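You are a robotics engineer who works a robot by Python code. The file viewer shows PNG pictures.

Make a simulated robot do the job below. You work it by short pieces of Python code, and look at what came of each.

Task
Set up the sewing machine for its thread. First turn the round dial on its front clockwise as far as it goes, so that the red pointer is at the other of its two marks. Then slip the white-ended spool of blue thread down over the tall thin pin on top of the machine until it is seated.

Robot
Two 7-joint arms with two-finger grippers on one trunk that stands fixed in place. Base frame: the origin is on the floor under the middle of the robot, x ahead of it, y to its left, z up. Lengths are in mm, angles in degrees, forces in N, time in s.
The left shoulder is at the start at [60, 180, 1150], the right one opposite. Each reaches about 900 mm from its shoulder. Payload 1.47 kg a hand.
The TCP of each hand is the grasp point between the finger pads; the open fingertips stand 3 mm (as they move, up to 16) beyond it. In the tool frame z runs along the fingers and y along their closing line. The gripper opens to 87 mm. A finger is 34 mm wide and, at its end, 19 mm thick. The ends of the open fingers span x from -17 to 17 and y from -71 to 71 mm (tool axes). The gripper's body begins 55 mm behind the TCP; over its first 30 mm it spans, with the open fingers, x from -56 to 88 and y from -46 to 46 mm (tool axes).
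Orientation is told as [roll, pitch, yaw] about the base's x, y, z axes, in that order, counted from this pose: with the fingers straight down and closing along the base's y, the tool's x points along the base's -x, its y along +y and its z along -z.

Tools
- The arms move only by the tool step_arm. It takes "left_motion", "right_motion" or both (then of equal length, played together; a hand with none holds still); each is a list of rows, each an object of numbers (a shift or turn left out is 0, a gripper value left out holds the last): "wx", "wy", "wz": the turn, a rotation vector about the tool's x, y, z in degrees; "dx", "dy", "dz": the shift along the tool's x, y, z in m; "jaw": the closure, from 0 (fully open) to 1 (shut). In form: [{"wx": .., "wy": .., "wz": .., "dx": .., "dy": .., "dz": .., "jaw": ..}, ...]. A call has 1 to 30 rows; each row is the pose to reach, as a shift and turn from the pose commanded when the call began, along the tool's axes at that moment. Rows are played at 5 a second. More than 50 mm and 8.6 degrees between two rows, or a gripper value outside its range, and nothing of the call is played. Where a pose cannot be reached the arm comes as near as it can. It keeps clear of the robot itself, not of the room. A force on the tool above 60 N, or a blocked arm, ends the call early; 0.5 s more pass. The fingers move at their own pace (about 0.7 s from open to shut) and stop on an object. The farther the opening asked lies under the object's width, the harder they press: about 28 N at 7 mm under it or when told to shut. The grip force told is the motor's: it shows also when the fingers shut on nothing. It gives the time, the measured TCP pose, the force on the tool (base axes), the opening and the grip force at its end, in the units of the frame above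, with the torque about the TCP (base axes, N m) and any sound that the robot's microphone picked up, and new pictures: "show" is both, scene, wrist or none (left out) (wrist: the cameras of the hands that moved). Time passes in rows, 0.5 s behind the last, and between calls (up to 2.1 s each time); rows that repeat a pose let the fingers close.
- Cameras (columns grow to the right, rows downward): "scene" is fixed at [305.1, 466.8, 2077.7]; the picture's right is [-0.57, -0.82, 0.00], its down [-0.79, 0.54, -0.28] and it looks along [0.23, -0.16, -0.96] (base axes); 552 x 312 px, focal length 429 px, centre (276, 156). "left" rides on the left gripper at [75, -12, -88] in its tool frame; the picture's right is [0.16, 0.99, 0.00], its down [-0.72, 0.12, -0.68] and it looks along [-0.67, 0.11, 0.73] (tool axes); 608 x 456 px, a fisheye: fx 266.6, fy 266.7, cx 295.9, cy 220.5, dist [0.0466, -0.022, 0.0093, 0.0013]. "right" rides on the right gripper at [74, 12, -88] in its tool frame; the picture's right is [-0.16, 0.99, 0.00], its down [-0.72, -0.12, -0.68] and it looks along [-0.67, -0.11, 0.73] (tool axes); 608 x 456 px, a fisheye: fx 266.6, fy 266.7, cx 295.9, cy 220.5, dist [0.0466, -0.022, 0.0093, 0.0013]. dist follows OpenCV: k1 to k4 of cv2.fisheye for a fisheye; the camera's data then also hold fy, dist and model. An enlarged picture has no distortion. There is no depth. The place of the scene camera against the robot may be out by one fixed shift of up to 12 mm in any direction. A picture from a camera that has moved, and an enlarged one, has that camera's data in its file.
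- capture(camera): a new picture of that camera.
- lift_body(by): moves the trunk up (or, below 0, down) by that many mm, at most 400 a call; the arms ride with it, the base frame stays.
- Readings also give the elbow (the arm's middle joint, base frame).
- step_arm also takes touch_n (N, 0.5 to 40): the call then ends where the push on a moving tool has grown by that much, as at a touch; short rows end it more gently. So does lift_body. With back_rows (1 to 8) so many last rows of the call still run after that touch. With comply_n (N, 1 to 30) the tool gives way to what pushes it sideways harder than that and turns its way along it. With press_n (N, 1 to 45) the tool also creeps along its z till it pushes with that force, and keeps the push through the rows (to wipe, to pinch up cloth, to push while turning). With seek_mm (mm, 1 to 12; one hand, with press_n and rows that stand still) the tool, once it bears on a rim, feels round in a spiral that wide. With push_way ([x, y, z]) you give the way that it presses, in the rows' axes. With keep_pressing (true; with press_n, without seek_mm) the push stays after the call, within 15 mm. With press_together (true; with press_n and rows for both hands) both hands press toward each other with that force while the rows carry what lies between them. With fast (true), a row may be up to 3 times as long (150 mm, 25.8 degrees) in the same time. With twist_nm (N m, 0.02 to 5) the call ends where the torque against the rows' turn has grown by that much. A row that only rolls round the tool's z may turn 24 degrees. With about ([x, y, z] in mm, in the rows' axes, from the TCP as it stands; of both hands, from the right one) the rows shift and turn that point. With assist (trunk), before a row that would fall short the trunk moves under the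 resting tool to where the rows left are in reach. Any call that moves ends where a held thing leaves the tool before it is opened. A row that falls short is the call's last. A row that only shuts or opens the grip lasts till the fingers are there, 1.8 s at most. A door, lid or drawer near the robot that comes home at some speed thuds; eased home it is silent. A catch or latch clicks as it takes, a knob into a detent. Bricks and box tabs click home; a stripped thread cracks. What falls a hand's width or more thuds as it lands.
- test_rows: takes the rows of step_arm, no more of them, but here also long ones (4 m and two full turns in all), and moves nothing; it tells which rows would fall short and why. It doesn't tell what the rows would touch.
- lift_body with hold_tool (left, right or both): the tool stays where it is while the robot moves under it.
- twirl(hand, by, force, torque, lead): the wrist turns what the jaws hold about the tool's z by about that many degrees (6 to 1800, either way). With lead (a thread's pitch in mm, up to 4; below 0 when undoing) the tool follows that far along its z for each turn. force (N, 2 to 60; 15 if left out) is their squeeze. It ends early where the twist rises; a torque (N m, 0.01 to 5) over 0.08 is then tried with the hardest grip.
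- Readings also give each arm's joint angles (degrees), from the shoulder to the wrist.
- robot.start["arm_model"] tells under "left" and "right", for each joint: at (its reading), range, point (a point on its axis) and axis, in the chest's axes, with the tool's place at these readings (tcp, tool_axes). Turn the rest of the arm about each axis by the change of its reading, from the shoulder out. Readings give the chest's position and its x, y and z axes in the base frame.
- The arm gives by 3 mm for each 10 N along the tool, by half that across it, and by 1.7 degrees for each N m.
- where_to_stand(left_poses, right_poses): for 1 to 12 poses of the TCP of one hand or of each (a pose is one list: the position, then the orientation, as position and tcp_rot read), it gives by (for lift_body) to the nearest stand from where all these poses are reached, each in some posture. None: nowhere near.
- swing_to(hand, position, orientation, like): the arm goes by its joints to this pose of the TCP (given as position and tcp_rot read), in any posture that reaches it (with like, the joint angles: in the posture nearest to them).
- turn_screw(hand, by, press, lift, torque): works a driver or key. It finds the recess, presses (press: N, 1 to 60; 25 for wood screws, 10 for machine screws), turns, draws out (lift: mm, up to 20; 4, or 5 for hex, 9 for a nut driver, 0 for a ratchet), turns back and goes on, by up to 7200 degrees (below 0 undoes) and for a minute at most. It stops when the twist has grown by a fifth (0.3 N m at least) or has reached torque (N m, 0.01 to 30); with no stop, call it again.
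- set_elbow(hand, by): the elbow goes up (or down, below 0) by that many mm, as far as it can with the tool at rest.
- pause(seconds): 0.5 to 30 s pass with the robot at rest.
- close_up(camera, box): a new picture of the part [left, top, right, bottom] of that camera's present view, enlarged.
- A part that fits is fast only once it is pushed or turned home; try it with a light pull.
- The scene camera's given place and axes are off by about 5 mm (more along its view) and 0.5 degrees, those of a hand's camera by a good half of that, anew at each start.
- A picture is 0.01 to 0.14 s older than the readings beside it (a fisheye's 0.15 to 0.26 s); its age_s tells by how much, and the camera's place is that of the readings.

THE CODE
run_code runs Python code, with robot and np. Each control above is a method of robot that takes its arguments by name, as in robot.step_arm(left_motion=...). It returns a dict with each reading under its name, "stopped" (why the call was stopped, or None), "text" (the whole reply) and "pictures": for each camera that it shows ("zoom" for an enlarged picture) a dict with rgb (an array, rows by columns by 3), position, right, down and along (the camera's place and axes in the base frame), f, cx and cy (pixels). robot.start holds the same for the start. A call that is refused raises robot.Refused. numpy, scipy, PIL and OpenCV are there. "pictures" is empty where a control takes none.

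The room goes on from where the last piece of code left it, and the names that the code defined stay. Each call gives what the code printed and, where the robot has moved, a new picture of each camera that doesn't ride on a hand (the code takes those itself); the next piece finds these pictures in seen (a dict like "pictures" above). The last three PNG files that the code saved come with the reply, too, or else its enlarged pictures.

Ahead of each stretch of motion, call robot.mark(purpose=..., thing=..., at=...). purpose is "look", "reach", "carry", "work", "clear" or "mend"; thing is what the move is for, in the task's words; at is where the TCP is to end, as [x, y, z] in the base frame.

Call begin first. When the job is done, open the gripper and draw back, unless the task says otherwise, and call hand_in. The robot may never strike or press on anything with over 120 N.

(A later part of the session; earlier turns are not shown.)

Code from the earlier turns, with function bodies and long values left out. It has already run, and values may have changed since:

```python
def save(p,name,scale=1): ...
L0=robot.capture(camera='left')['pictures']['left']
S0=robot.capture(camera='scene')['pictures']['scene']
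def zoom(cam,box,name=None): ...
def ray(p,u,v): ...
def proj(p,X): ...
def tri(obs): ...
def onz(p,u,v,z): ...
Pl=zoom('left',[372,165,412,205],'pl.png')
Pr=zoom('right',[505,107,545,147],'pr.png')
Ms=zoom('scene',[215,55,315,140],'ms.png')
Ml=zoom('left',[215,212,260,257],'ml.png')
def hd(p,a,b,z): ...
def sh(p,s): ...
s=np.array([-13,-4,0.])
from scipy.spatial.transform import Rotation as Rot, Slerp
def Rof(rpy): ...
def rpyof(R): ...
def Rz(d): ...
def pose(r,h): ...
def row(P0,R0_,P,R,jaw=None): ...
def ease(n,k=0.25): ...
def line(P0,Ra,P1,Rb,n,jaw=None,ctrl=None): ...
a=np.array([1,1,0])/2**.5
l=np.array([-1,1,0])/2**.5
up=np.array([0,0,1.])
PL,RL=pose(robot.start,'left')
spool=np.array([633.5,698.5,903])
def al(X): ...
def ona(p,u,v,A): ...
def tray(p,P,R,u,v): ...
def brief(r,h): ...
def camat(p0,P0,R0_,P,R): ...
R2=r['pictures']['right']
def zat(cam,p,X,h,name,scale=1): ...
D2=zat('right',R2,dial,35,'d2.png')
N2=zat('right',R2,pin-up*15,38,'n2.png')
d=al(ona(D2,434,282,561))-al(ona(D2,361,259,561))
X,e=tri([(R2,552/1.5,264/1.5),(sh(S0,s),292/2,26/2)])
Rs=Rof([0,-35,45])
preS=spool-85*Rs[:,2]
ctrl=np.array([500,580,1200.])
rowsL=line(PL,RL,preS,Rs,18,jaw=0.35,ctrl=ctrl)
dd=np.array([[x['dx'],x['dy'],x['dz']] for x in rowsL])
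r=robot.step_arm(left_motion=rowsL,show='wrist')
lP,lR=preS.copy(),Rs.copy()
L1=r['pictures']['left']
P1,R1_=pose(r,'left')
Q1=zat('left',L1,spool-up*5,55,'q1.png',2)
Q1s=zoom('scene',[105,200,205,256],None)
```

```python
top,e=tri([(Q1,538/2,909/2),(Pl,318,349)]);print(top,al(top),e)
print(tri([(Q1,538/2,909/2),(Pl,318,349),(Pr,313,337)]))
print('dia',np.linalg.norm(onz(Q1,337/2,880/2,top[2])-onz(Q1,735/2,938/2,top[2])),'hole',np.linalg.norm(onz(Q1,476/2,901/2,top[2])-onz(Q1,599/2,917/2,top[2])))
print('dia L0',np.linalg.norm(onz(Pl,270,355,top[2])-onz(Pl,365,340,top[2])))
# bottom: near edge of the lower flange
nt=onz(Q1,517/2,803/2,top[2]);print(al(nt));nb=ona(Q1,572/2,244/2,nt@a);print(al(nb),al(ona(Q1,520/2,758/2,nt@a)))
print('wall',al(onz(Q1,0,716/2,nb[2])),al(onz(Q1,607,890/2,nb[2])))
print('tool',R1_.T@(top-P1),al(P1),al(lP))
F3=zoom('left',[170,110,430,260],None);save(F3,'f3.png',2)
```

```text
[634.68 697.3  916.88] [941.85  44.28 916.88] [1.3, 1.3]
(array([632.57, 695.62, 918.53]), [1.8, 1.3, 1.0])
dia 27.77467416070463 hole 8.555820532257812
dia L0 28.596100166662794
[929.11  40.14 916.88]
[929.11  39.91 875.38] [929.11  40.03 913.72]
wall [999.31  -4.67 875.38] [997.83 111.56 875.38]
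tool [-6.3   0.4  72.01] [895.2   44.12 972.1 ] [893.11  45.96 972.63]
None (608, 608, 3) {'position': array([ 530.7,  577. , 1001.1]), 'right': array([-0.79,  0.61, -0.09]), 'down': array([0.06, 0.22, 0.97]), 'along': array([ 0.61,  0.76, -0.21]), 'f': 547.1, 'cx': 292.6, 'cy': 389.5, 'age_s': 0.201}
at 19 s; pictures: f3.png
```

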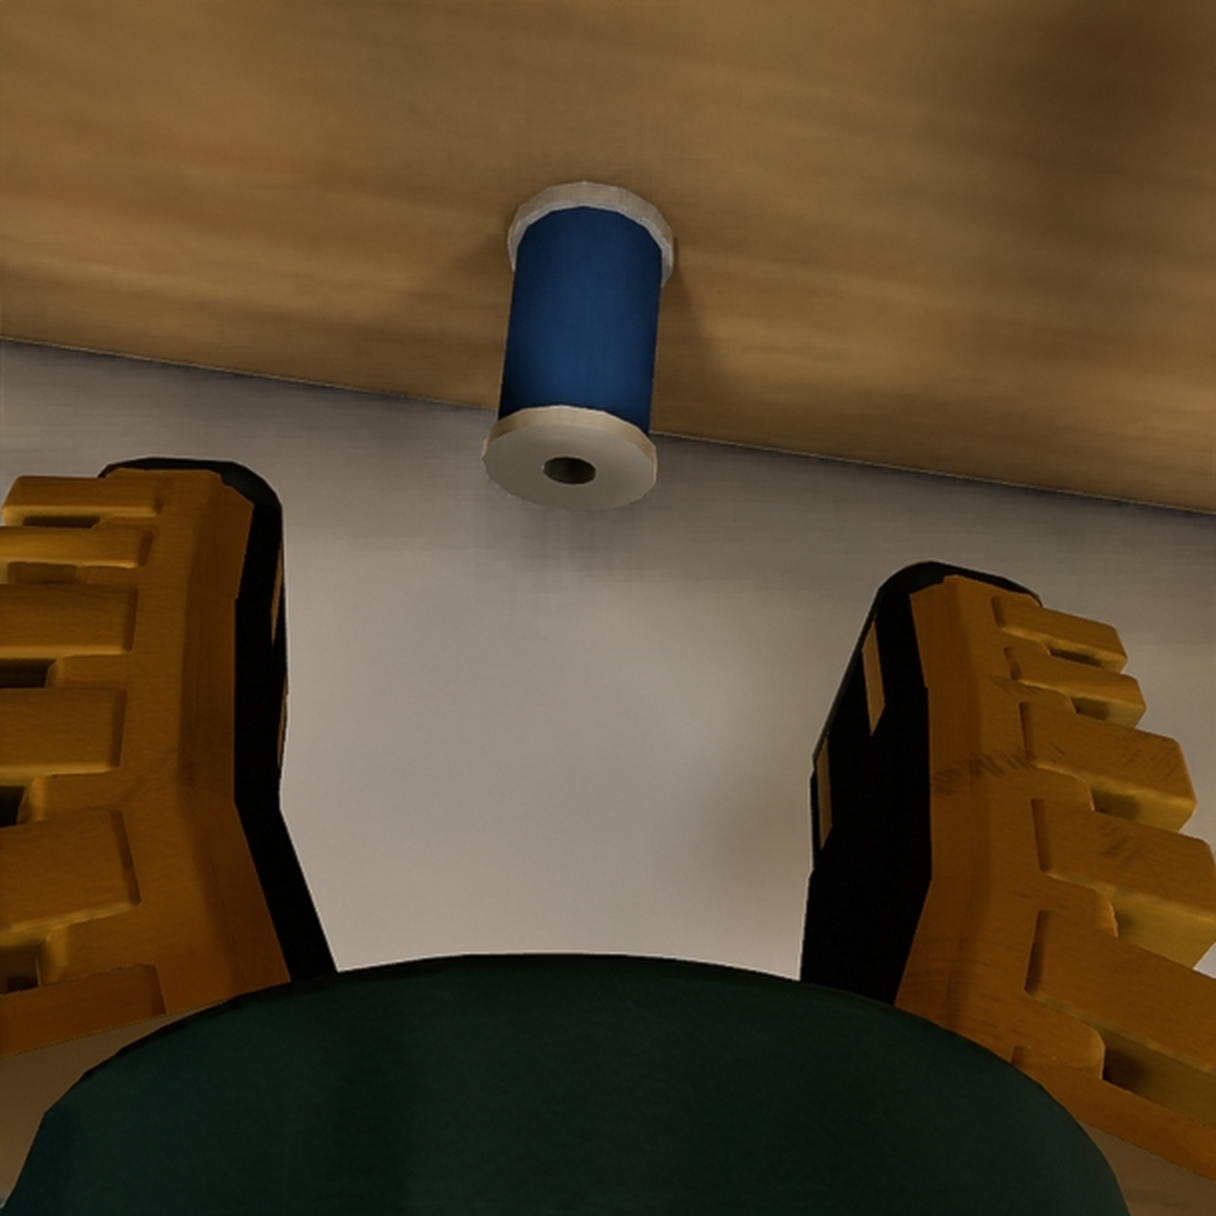

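```python
for nm,(A_,B_) in dict(ytip=[(253,504),(911,595)],step=[(237,600),(927,688)],kink=[(235,802),(932,877)]).items():
    out=[]
    for uv in (A_,B_):
        o,d=tray(F3,P1,R1_,uv[0]/2,uv[1]/2);out.append(o+d*(17-o[0])/d[0])
    print(nm,out,(out[0]+out[1])/2)
t_=R1_.T@(onz(Q1,538/2,909/2,top[2])-14*up-P1);print(t_)
t_[1]+=1.4
tg=lP+lR@t_;print(tg,al(tg))
robot.mark(purpose='reach',thing='spool of blue thread',at=[float(v) for v in tg])
r=robot.step_arm(left_motion=line(lP,lR,tg,lR,8,jaw=0.48));lP=tg
brief(r,'left');P2,R2_=pose(r,'left')
F4=zoom('left',[200,110,400,290],None);save(F4,'f4.png',2)
```

```text
ytip [array([ 17.  , -35.36,   8.8 ]), array([17.  , 32.25,  9.02])] [17.   -1.56  8.91]
step [array([ 17.  , -33.23,  -7.47]), array([17.  , 30.08, -7.17])] [17.   -1.58 -7.32]
kink [array([ 17.  , -27.85, -31.94]), array([ 17.  ,  24.51, -31.74])] [ 17.    -1.67 -31.84]
[ 1.24 -0.86 83.83]
[631.92 697.69 903.25] [940.18  46.5  903.25]
None
  |
  clock: 20.9
  left_position: [631.3, 698.0, 903.8]
  left_tcp_rot: [0.2, -35.0, 44.7]
  left_contact_force: [-0.2, -0.5, -0.1]
  left_torque: [0.01, -0.02, 0.01]
  left_finger_gap: 46.9
  left_grasp_force: 4.4
  left_joint angles: [36.8, 60.8, -12.8, 49.7, -12.3, 21.8, 11.4]
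  left_elbow: [325.4, 424.4, 1213.1]
  left joints allow a turn about the tool's z of: [210.0, -200.0]
None (608, 608, 3) {'position': array([561.1, 611.3, 933.5]), 'right': array([-0.79,  0.61, -0.09]), 'down': array([0.06, 0.22, 0.97]), 'along': array([ 0.61,  0.76, -0.21]), 'f': 735.2, 'cx': 290.2, 'cy': 369.8, 'age_s': 0.195}
at 21 s; pictures: scene, f4.png
```

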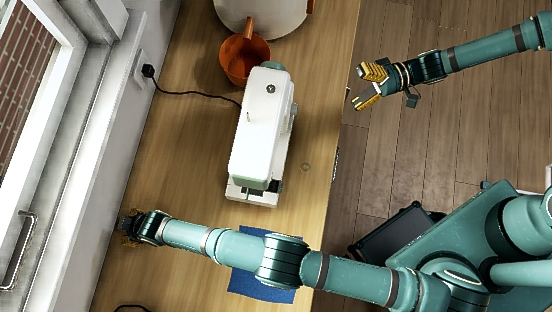

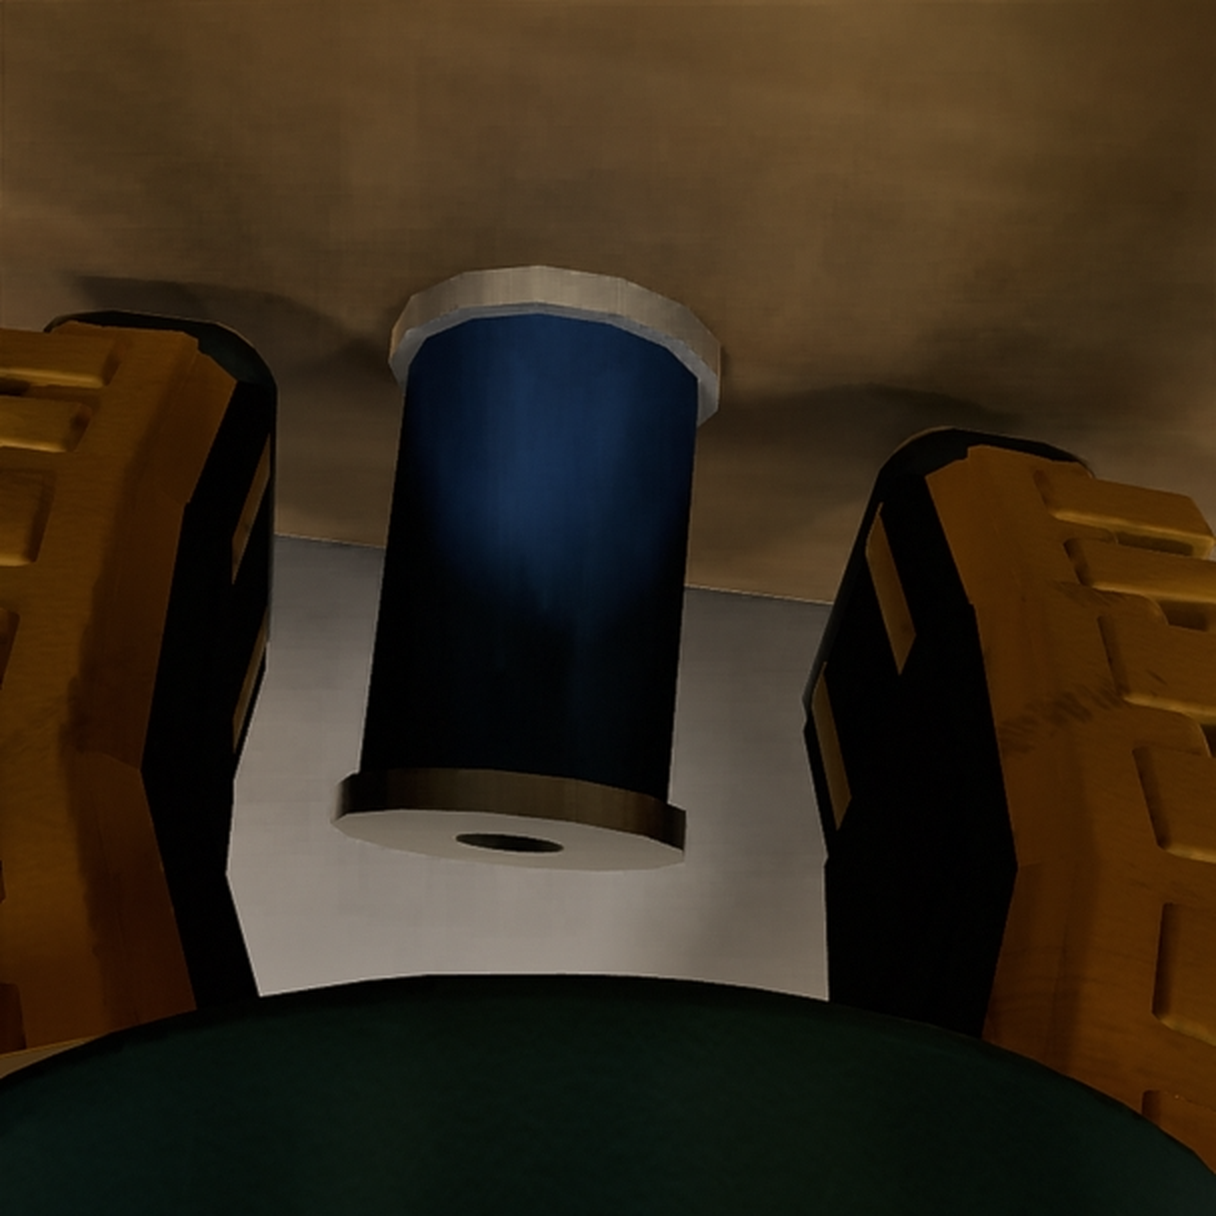

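```python
T2,e=tri([(Q1,538/2,909/2),(F4,510/2,843/2)]);print(T2,e,R2_.T@(T2-P2),al(T2-P2))
w=np.arccos(ray(F4,334/2,823/2)[1]@ray(F4,685/2,856/2)[1]);print('range by size',14/np.sin(w/2),np.linalg.norm(T2-F4['position']))
w1=np.arccos(ray(Q1,337/2,880/2)[1]@ray(Q1,737/2,930/2)[1]);print('range by size',14/np.sin(w1/2),np.linalg.norm(T2-Q1['position']))
```

```text
[635.24 696.   917.5 ] [0.0, 0.0] [ -9.    -4.16 -10.44] [ 1.37 -4.2  13.7 ]
range by size 118.11903709432228 113.69790301314923
range by size 182.3751714948389 179.10660349699725
at 21 s; pictures: none, as the robot has not moved
```

```python
tg=lP-2.5*l+1.5*a
robot.mark(purpose='reach',thing='spool of blue thread',at=[float(v) for v in tg])
r=robot.step_arm(left_motion=[row(lP,lR,tg,lR,0.58),row(lP,lR,tg,lR,0.84)]);lP=tg
brief(r,'left');P3,R3_=pose(r,'left')
F5=zoom('left',[200,110,400,290],None);save(F5,'f5.png',2)
```

```text
None
  |
  clock: 21.8
  left_position: [634.7, 697.2, 905.2]
  left_tcp_rot: [0.1, -35.2, 44.8]
  left_contact_force: [-0.2, -1.2, 1.6]
  left_torque: [0.02, 0.07, 0.02]
  left_finger_gap: 21.2
  left_grasp_force: 24.2
  left_joint angles: [36.7, 61.2, -12.9, 48.8, -12.3, 22.3, 11.5]
  left_elbow: [326.8, 423.5, 1213.5]
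  left joints allow a turn about the tool's z of: [210.0, -200.0]
None (608, 608, 3) {'position': array([562.1, 610.4, 934.4]), 'right': array([-0.79,  0.61, -0.09]), 'down': array([0.06, 0.22, 0.97]), 'along': array([ 0.61,  0.76, -0.21]), 'f': 735.2, 'cx': 290.2, 'cy': 369.8, 'age_s': 0.193}
at 22 s; pictures: scene, f5.png
```

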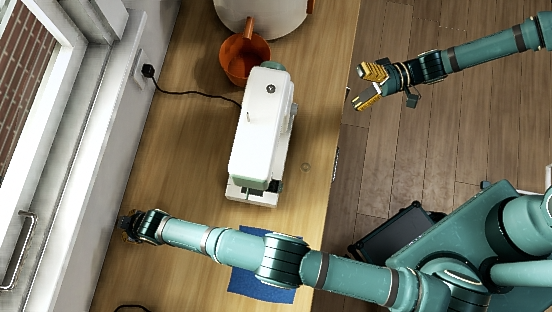

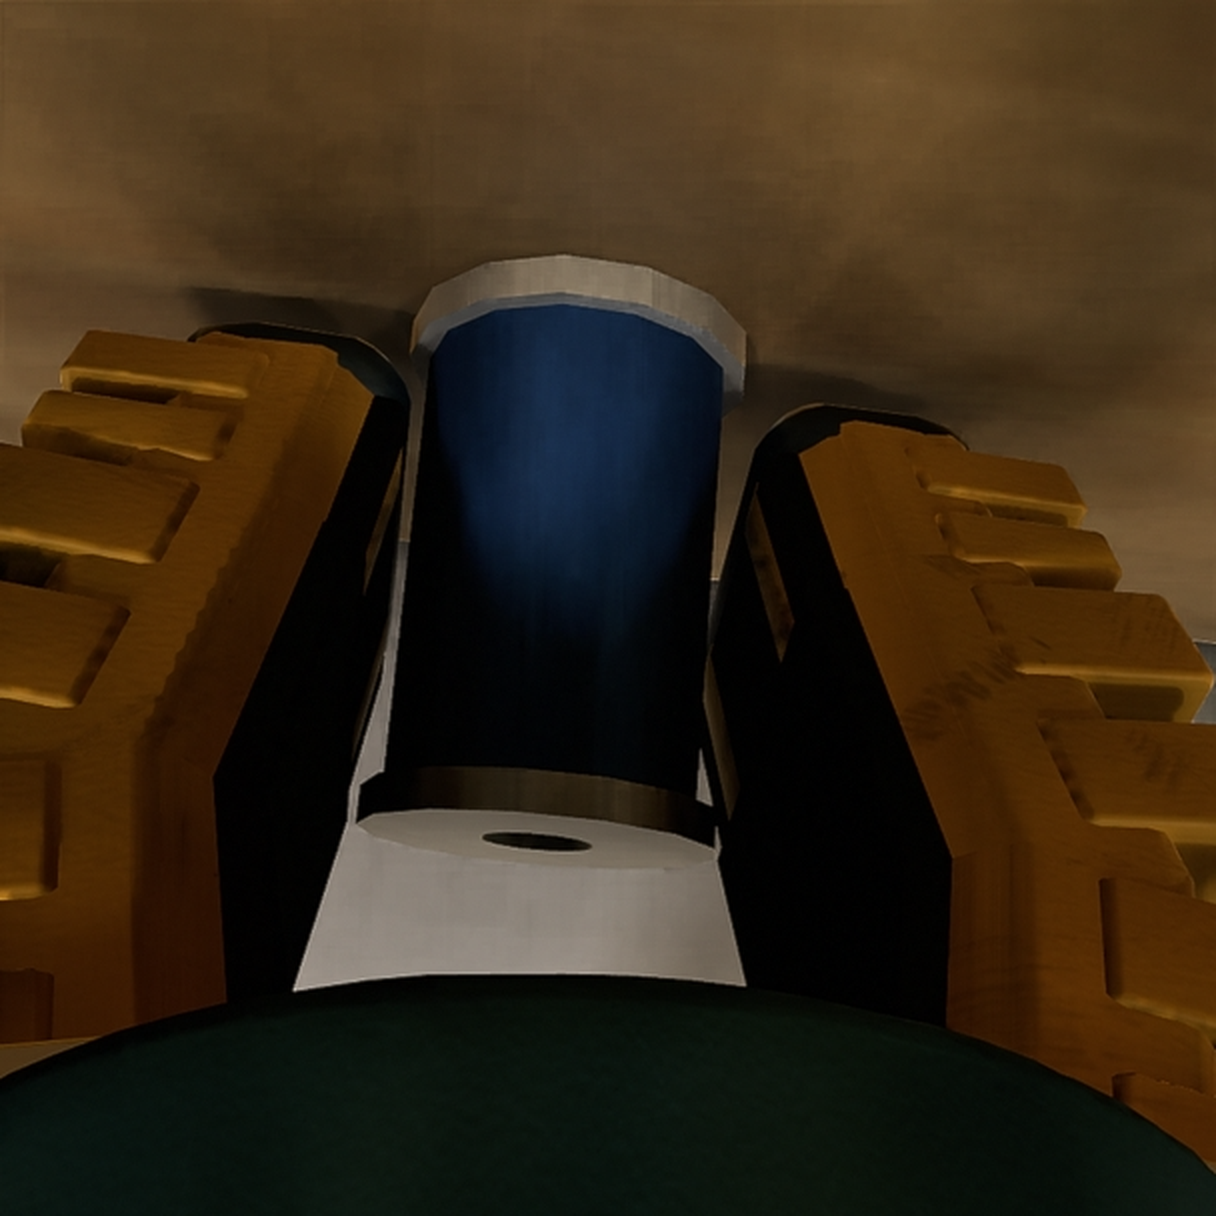

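```python
def fr(A,L_,Z): return A*a+L_*l+Z*up
pin=np.array([626,308.5,1181.])
end=pin+up*42;Rp=Rof([0,-35,6])
c1=fr(925,44,1080);c2=fr(720,-60,1295)
sl=Slerp([0,1],Rot.from_matrix([lR,Rp]));rows=[]
for t in ease(22):
    t=min(t,1);X=(1-t)**3*lP+3*t*(1-t)**2*c1+3*t*t*(1-t)*c2+t**3*end
    rows.append(row(lP,lR,X,sl(t*t*(3-2*t)).as_matrix()))
dd=np.array([[x['dx'],x['dy'],x['dz']] for x in rows]);print(np.linalg.norm(np.diff(dd,axis=0),axis=1).max()*1000)
tt=robot.test_rows(left_motion=rows)['text'];print(tt)
if 'every row' in tt:
    robot.mark(purpose='carry',thing='spool of blue thread',at=[float(v) for v in end])
    r=robot.step_arm(left_motion=rows,show='wrist');lP,lR=end,Rp
    brief(r,'left');P4,R4_=pose(r,'left')
    F6=zoom('left',[200,60,400,260],None);save(F6,'f6.png',2)
    N3=zat('right',R2,pin+up*12,50,'n3.png',2)
```

```text
37.535591177946756
every row is in reach
None
  |
  clock: 26.6
  left_position: [627.4, 308.7, 1223.1]
  left_tcp_rot: [0.1, -35.0, 6.1]
  left_contact_force: [0.1, -0.1, -0.4]
  left_torque: [-0.04, -0.03, 0.0]
  left_finger_gap: 19.6
  left_grasp_force: 28.5
  left_joint angles: [5.0, 15.0, 1.5, 95.9, -32.3, 35.1, 17.0]
  left_elbow: [189.3, 309.1, 1466.6]
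  left joints allow a turn about the tool's z of: [200.0, -220.0]
None (608, 608, 3) {'position': array([ 516.9,  285.9, 1251.9]), 'right': array([-0.23,  0.97, -0.09]), 'down': array([0.19, 0.14, 0.97]), 'along': array([ 0.95,  0.21, -0.21]), 'f': 687.1, 'cx': 290.1, 'cy': 494.9, 'age_s': 0.213}
at 27 s; pictures: scene, f6.png, n3.png
```

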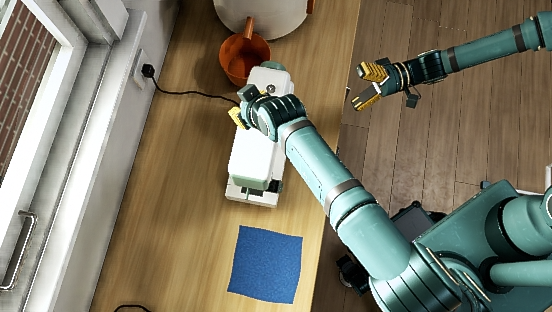

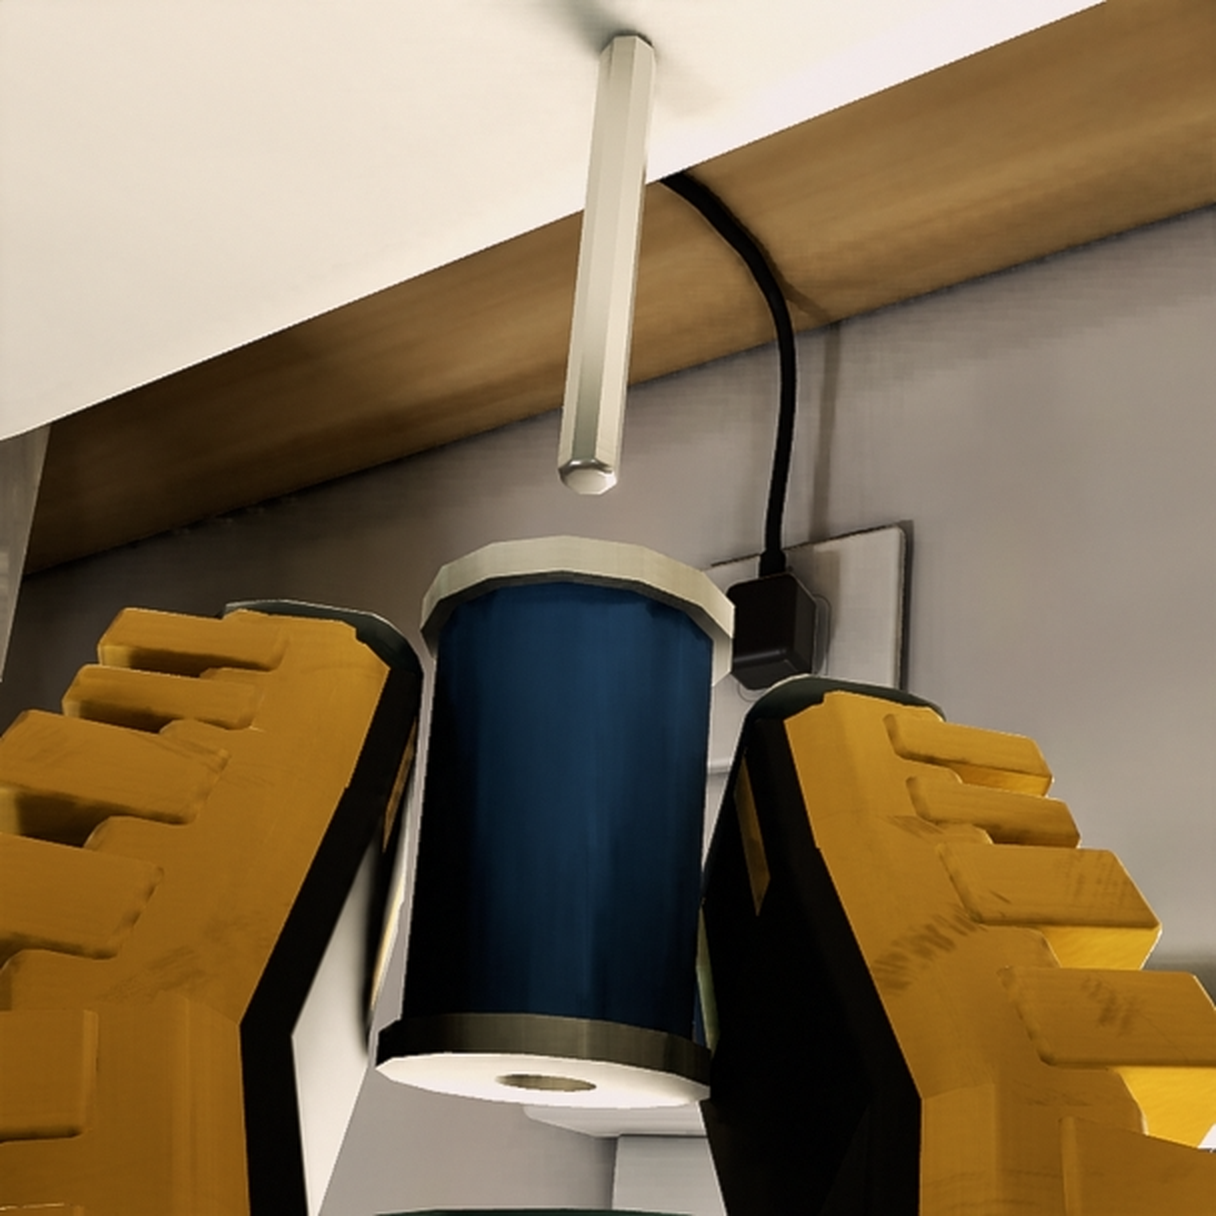

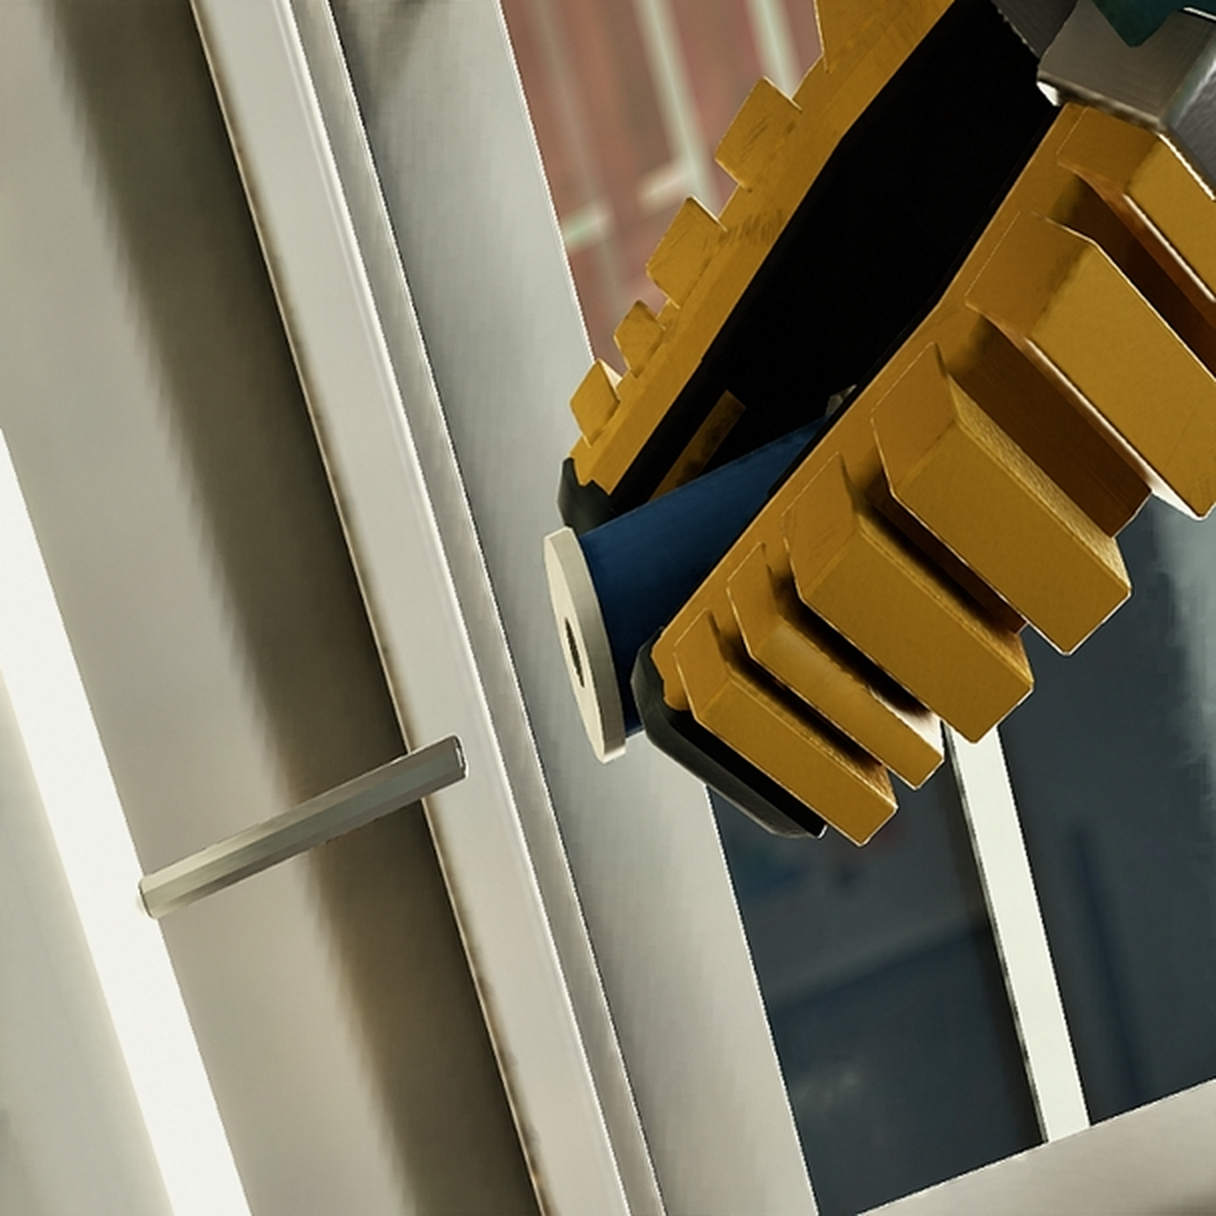

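```python
def pl(p,A,B,k=2):
    n=np.cross(ray(p,A[0]/k,A[1]/k)[1],ray(p,B[0]/k,B[1]/k)[1]);return n/np.linalg.norm(n)
def unit(v):return v/np.linalg.norm(v)
def axis2(p1,n1,p2,n2,z):
    d=unit(np.cross(n1,n2));d*=np.sign(d[2])
    X=np.linalg.solve(np.array([n1,n2,up]),[n1@p1['position'],n2@p2['position'],z]);return X,d
nL=unit(pl(F6,(600,60),(559,465))+pl(F6,(655,60),(618,470)));nR=pl(N3,(147,897),(461,756))
ptop,e=tri([(F6,588/2,478/2),(N3,461/2,756/2)]);print('pin top',ptop,e)
Xp,dp=axis2(F6,nL,N3,nR,ptop[2]);print('pin',Xp,np.degrees(dp[:2]))
sL=unit(pl(F6,(437,650),(402,1015))+pl(F6,(712,680),(694,1030)))
eR=pl(N3,(580,535),(825,417))
_,ds=axis2(F6,sL,N3,eR,1200)
o,d=ray(N3,574/2,652/2);Xs=o+d*((F6['position']-o)@sL)/(d@sL)
print('spool',Xs,np.degrees(ds[:2]),'rel tcp',Xs-P4)
print('offset',Xp-Xs,'pin z by right',ray(N3,461/2,756/2)[0][2]+ray(N3,461/2,756/2)[1][2]*np.linalg.norm(Xp-N3['position']))
N4=zat('right',R2,Xs+up*10,24,'n4.png',2)
F7=zoom('left',[250,120,340,250],None);save(F7,'f7.png',2)
```

```text
pin top [ 625.4   306.41 1179.85] [1.1, 1.1]
pin [ 624.24  305.68 1179.85] [1.01 0.47]
spool [ 617.46  304.79 1196.83] [0.92 1.61] rel tcp [ -9.94  -3.91 -26.27]
offset [  6.78   0.9  -16.98] pin z by right 1178.9580561852763
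None (608, 608, 3) {'position': array([ 516.9,  285.9, 1251.9]), 'right': array([-0.23,  0.97, -0.09]), 'down': array([0.19, 0.14, 0.97]), 'along': array([ 0.95,  0.21, -0.21]), 'f': 1195.4, 'cx': 308.3, 'cy': 474.1, 'age_s': 0.213}
at 27 s; pictures: n4.png, f7.png
```

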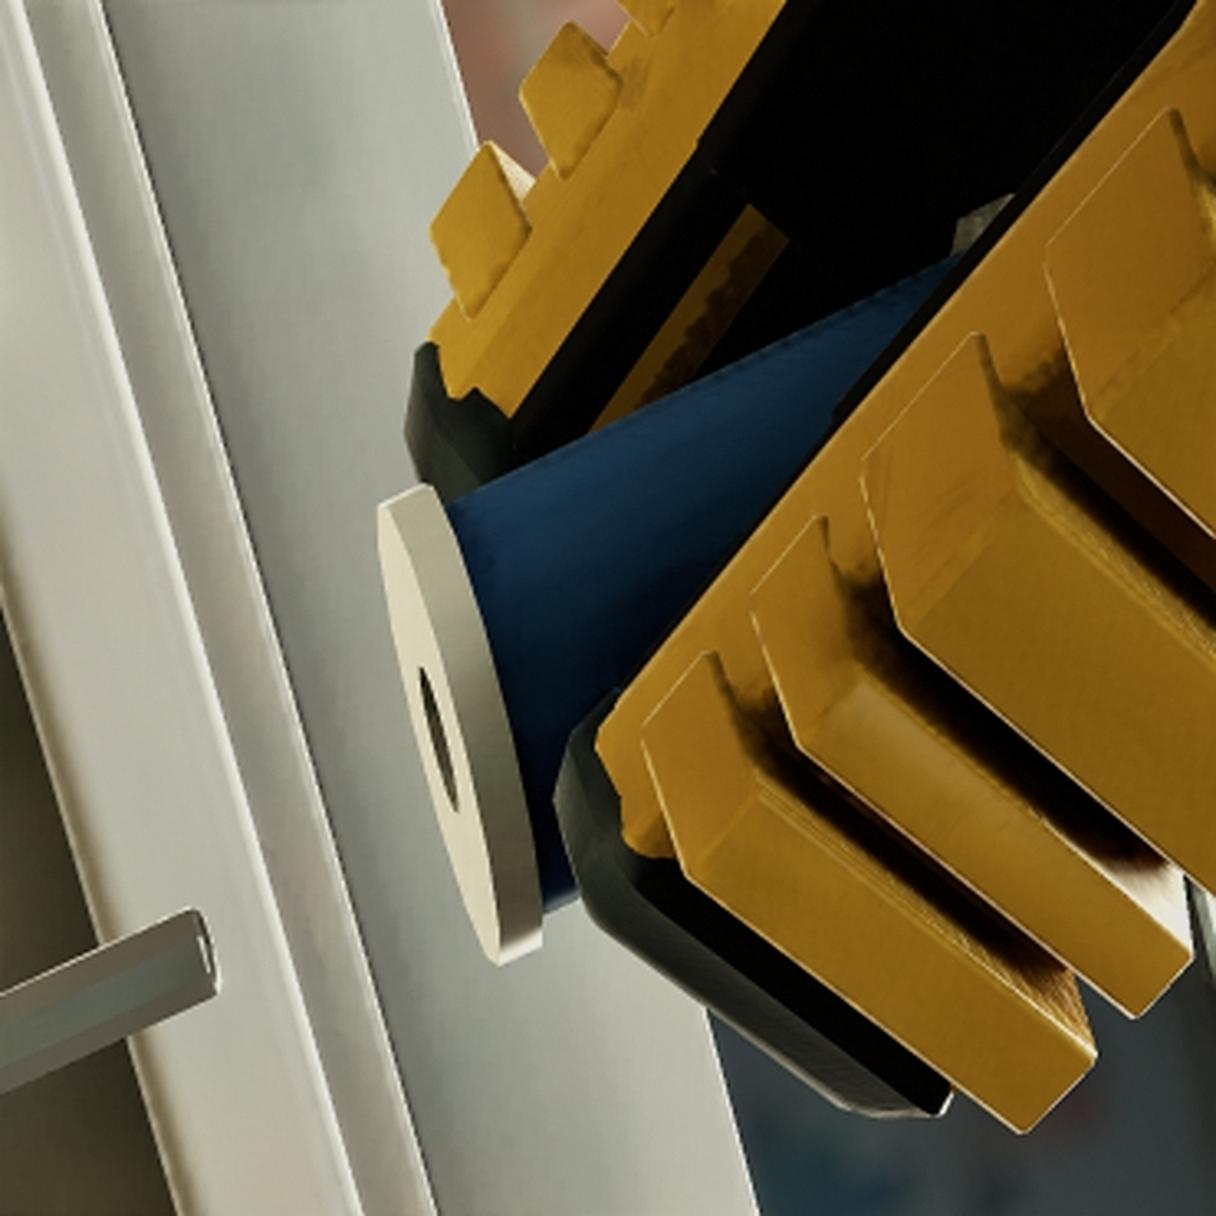

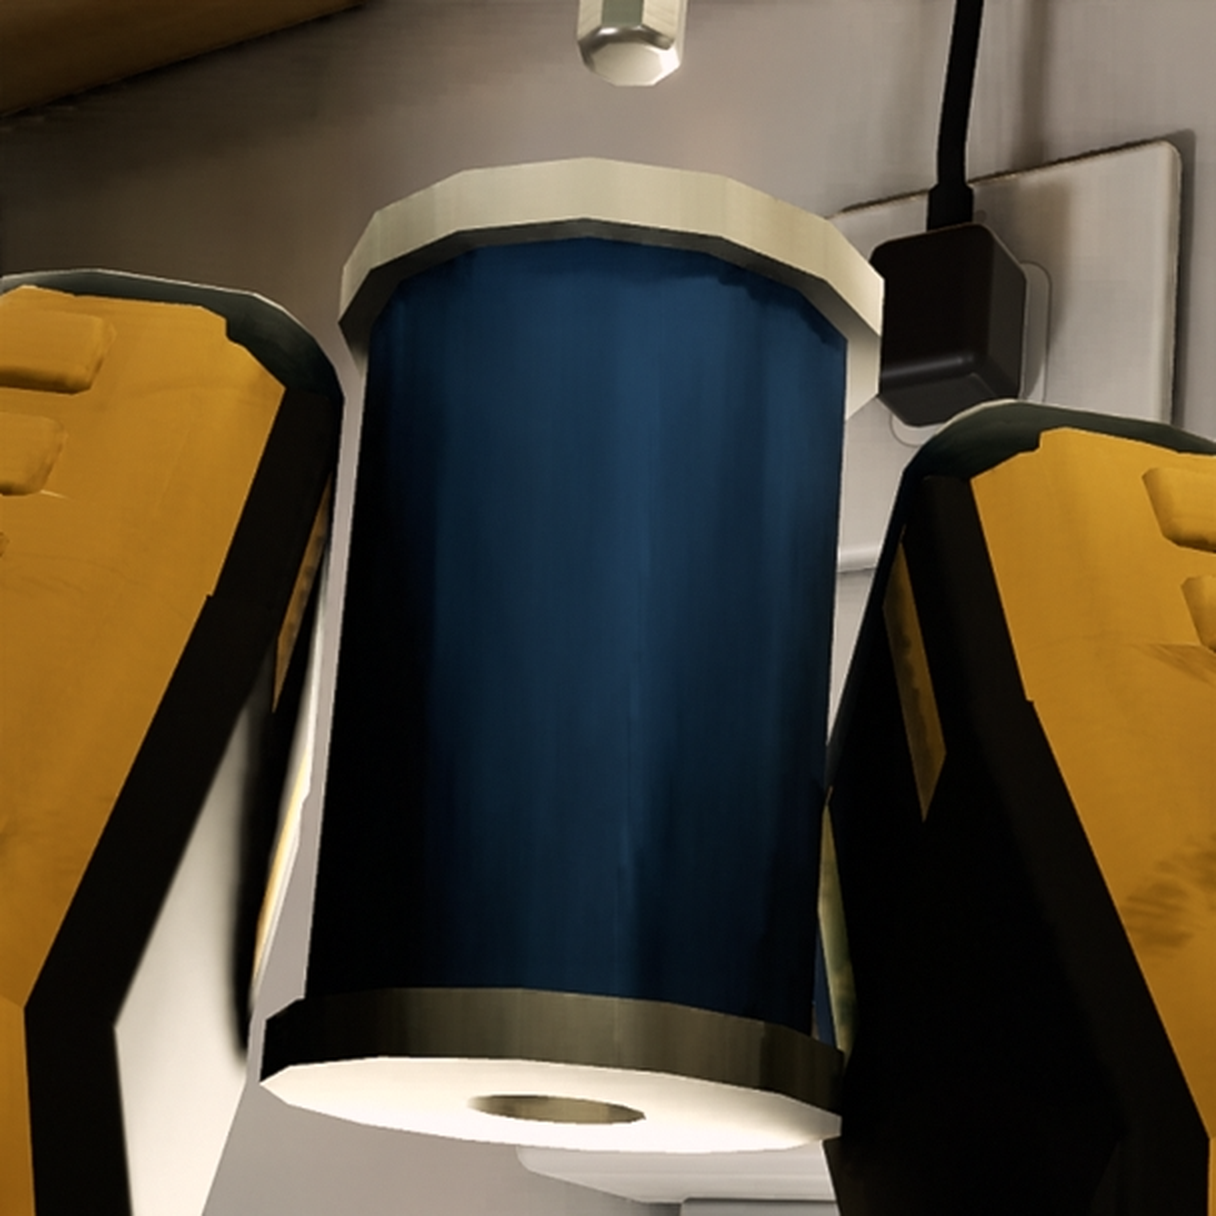

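```python
sL=unit(pl(F7,(367,365),(306,995))+pl(F7,(845,420),(812,1030)))
eR=pl(N4,(447,502),(950,258))
_,ds=axis2(F7,sL,N4,eR,1200)
o,d=ray(N4,439/2,739/2);Xs=o+d*((F7['position']-o)@sL)/(d@sL)
nL2=unit(np.cross(ray(F6,627/2,57/2)[1],ray(F7,629/2,55/2)[1]))
nR2=unit(np.cross(ray(N2,142,388)[1],ray(N4,206/2,950/2)[1]))
Xp,dp=axis2(F7,nL2,N4,nR2,1179)
print('pin',Xp,np.degrees(dp[:2]));print('spool',Xs,np.degrees(ds[:2]))
print('offset along pin axis',Xp+dp*(Xs[2]-Xp[2])-Xs)
print('pin depth by left only',tri([(F6,588/2,478/2),(Ml,272,393)]),tri([(F6,627/2,57/2),(Ml,311,226)]))
```

```text
pin [ 624.05  305.61 1179.  ] [2.41 0.8 ]
spool [ 617.47  304.8  1196.87] [0.7  1.47]
offset along pin axis [ 7.34  1.06 -0.02]
pin depth by left only (array([ 633.07,  307.53, 1175.79]), [0.3, 0.3]) (array([ 635.45,  307.42, 1123.9 ]), [0.8, 0.8])
at 27 s; pictures: none, as the robot has not moved
```

```python
Rc=Rot.from_rotvec([1.0,0,0],degrees=True).as_matrix()
rel=np.array([-5,-0.5,-26.])
tg=lP+np.array([6.9,0.9,-13.5])+rel-Rc@rel;Rn=Rc@lR
robot.mark(purpose='carry',thing='spool of blue thread',at=[float(v) for v in tg])
r=robot.step_arm(left_motion=line(lP,lR,tg,Rn,4,ctrl=tg+up*8));lP,lR=tg,Rn
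brief(r,'left');P5,R5_=pose(r,'left')
N5=zat('right',R2,pin-up*10,34,'n5.png',2)
F8=zoom('left',[220,75,380,235],None);save(F8,'f8.png',2)
```

```text
None
  |
  clock: 27.7
  left_position: [633.6, 307.7, 1209.5]
  left_tcp_rot: [1.3, -35.4, 5.4]
  left_contact_force: [-0.9, 0.3, -0.1]
  left_torque: [-0.04, 0.03, -0.02]
  left_finger_gap: 19.6
  left_grasp_force: 28.1
  left_joint angles: [4.3, 16.5, 0.3, 96.2, -34.7, 33.3, 18.8]
  left_elbow: [198.5, 306.2, 1462.8]
  left joints allow a turn about the tool's z of: [200.0, -230.0]
None (608, 608, 3) {'position': array([ 524.3,  285. , 1237.6]), 'right': array([-0.23,  0.97, -0.07]), 'down': array([0.19, 0.12, 0.98]), 'along': array([ 0.95,  0.21, -0.21]), 'f': 895.7, 'cx': 287.1, 'cy': 556.0, 'age_s': 0.21}
at 28 s; pictures: scene, n5.png, f8.png
```

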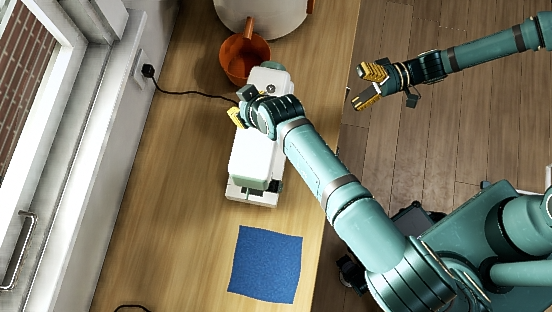

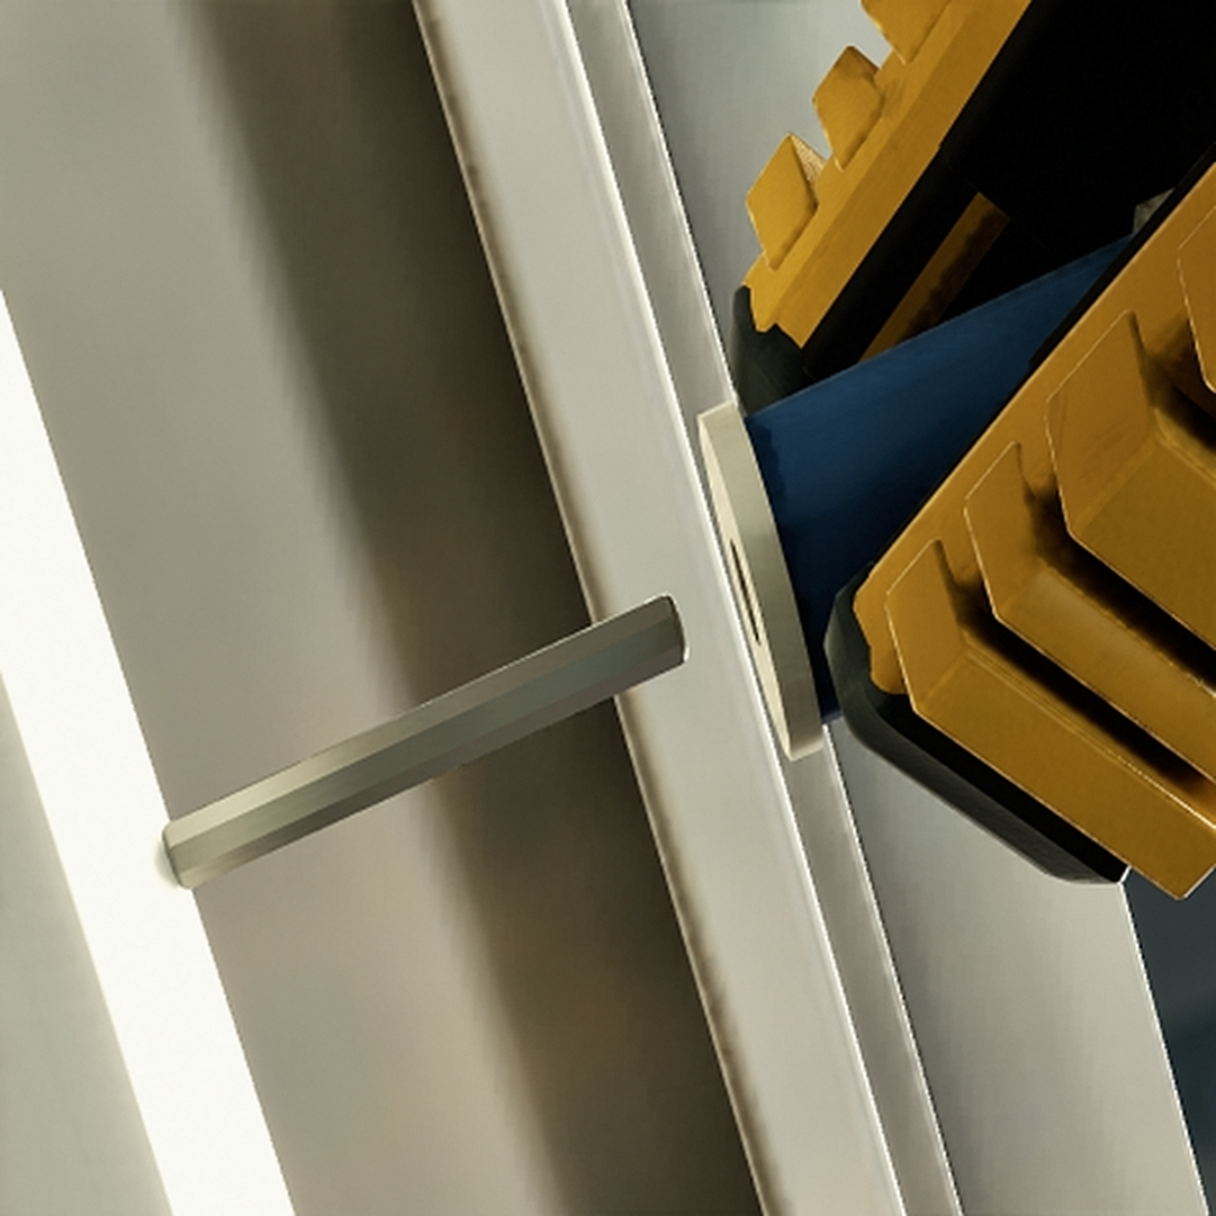

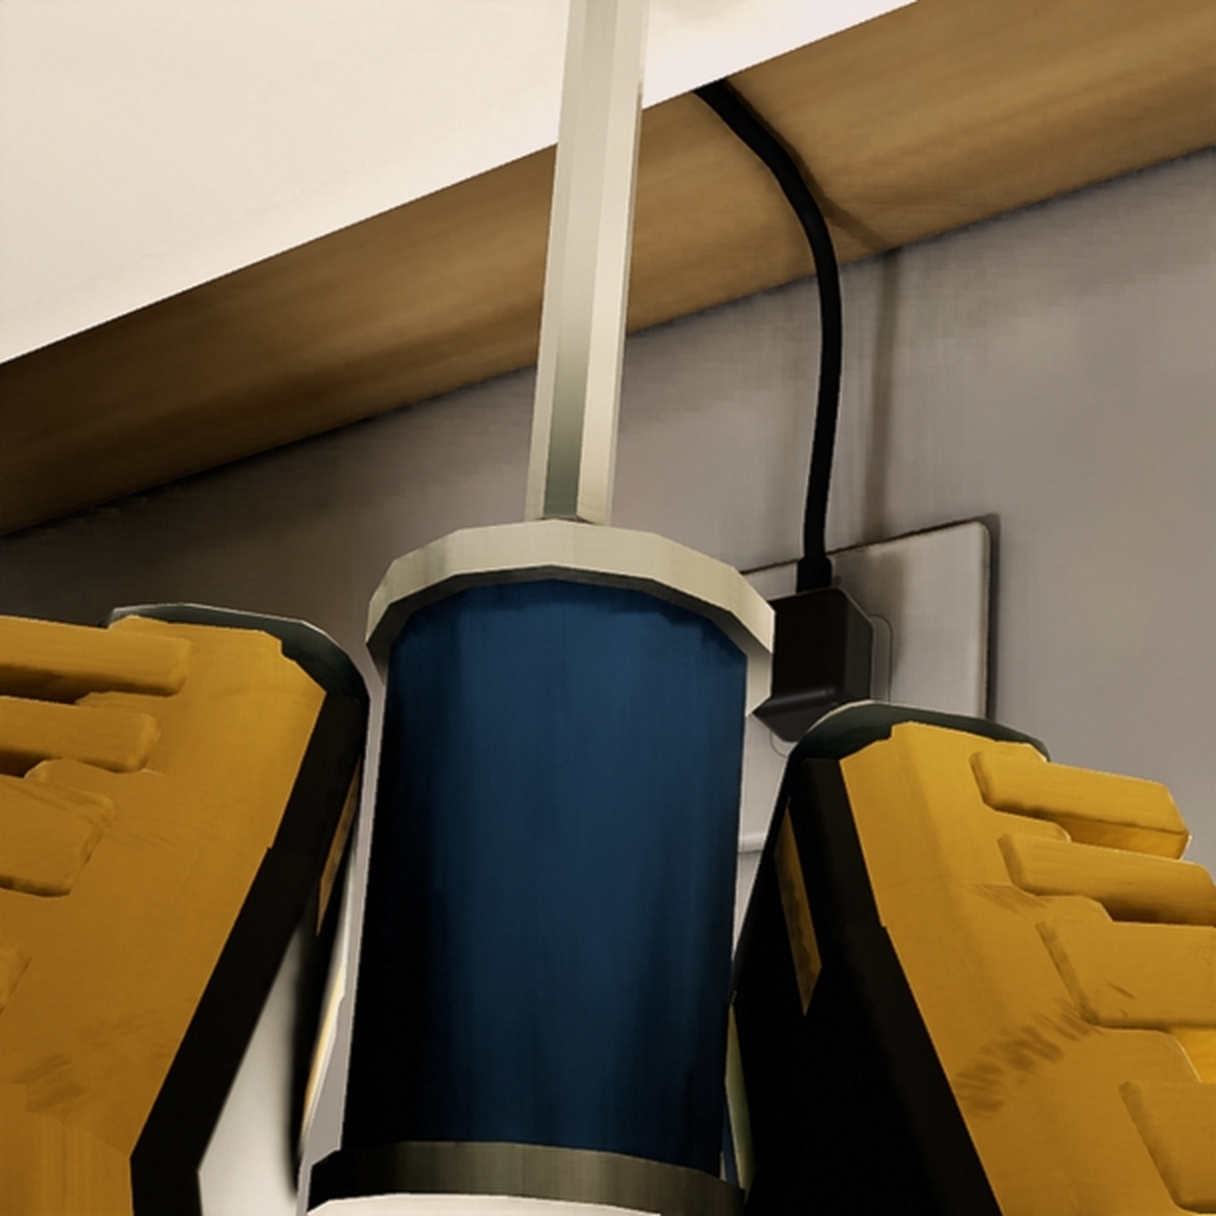

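```python
nL=unit(pl(F8,(569,0),(526,515))+pl(F8,(649,0),(610,520)));nR=pl(N5,(176,856),(677,628))
Xp,dp=axis2(F8,nL,N5,nR,1179)
sL=unit(pl(F8,(386,680),(341,1145))+pl(F8,(746,718),(720,1172)))
_,ds=axis2(F8,sL,N5,pl(N5,(748,418),(1130,234)),1200)
o,d=ray(N5,745/2,592/2);Xs=o+d*((F8['position']-o)@sL)/(d@sL)
off=Xp+dp*(Xs[2]-Xp[2])-Xs
print(Xp,np.degrees(dp[:2]),Xs,np.degrees(ds[:2]),off)
o,d=ray(N5,173/2,857/2);print('base',o+d*((F8['position']-o)@nL)/(d@nL))
```

```text
[ 623.31  303.98 1179.  ] [0.6  0.24] [ 623.38  304.78 1185.46] [-0.05  0.15] [ 0.   -0.78 -0.  ]
base [ 622.78  303.77 1130.66]
at 28 s; pictures: none, as the robot has not moved
```

```python
base=lP+np.array([0,-0.7,0])
hs=[2.5,5,8,12,17,22,27,32,37,42,46,49.5,52,54,55.5,57,58.5]
robot.mark(purpose='carry',thing='spool of blue thread',at=[float(v) for v in base-up*55])
r=robot.step_arm(left_motion=[row(lP,lR,base-up*h,lR) for h in hs],touch_n=4)
brief(r,'left');P6,R6_=pose(r,'left');print(P6-P5)
N6=zat('right',R2,pin-up*22,34,'n6.png',2)
F9=zoom('left',[200,110,400,290],'f9.png')
```

```text
stopped in row 17 (left hand): the force on the tool changed by as much as was asked; the commanded pose now lies on the row's line, as far along as the tool got
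  |
  clock: 31.6
  left_position: [633.2, 306.7, 1155.4]
  left_tcp_rot: [1.2, -35.4, 5.3]
  left_contact_force: [-0.6, -1.3, 0.3]
  left_torque: [-0.03, 0.01, 0.03]
  left_finger_gap: 19.6
  left_grasp_force: 28.1
  left_joint angles: [3.6, 19.6, -3.3, 101.0, -39.1, 25.2, 23.7]
  left_elbow: [214.9, 304.0, 1455.8]
  left joints allow a turn about the tool's z of: [210.0, -230.0]
  stopped in row 17 (left hand): the force on the tool changed by as much as was asked; the commanded pose now lies on the row's line, as far along as the tool got
[ -0.4  -1.  -54.1]
f9.png (608, 608, 3) {'position': array([ 523.8,  284.8, 1183.3]), 'right': array([-0.23,  0.97, -0.07]), 'down': array([0.19, 0.12, 0.98]), 'along': array([ 0.95,  0.21, -0.21]), 'f': 735.2, 'cx': 290.2, 'cy': 369.8, 'age_s': 0.189}
at 32 s; pictures: scene, n6.png, f9.png
```

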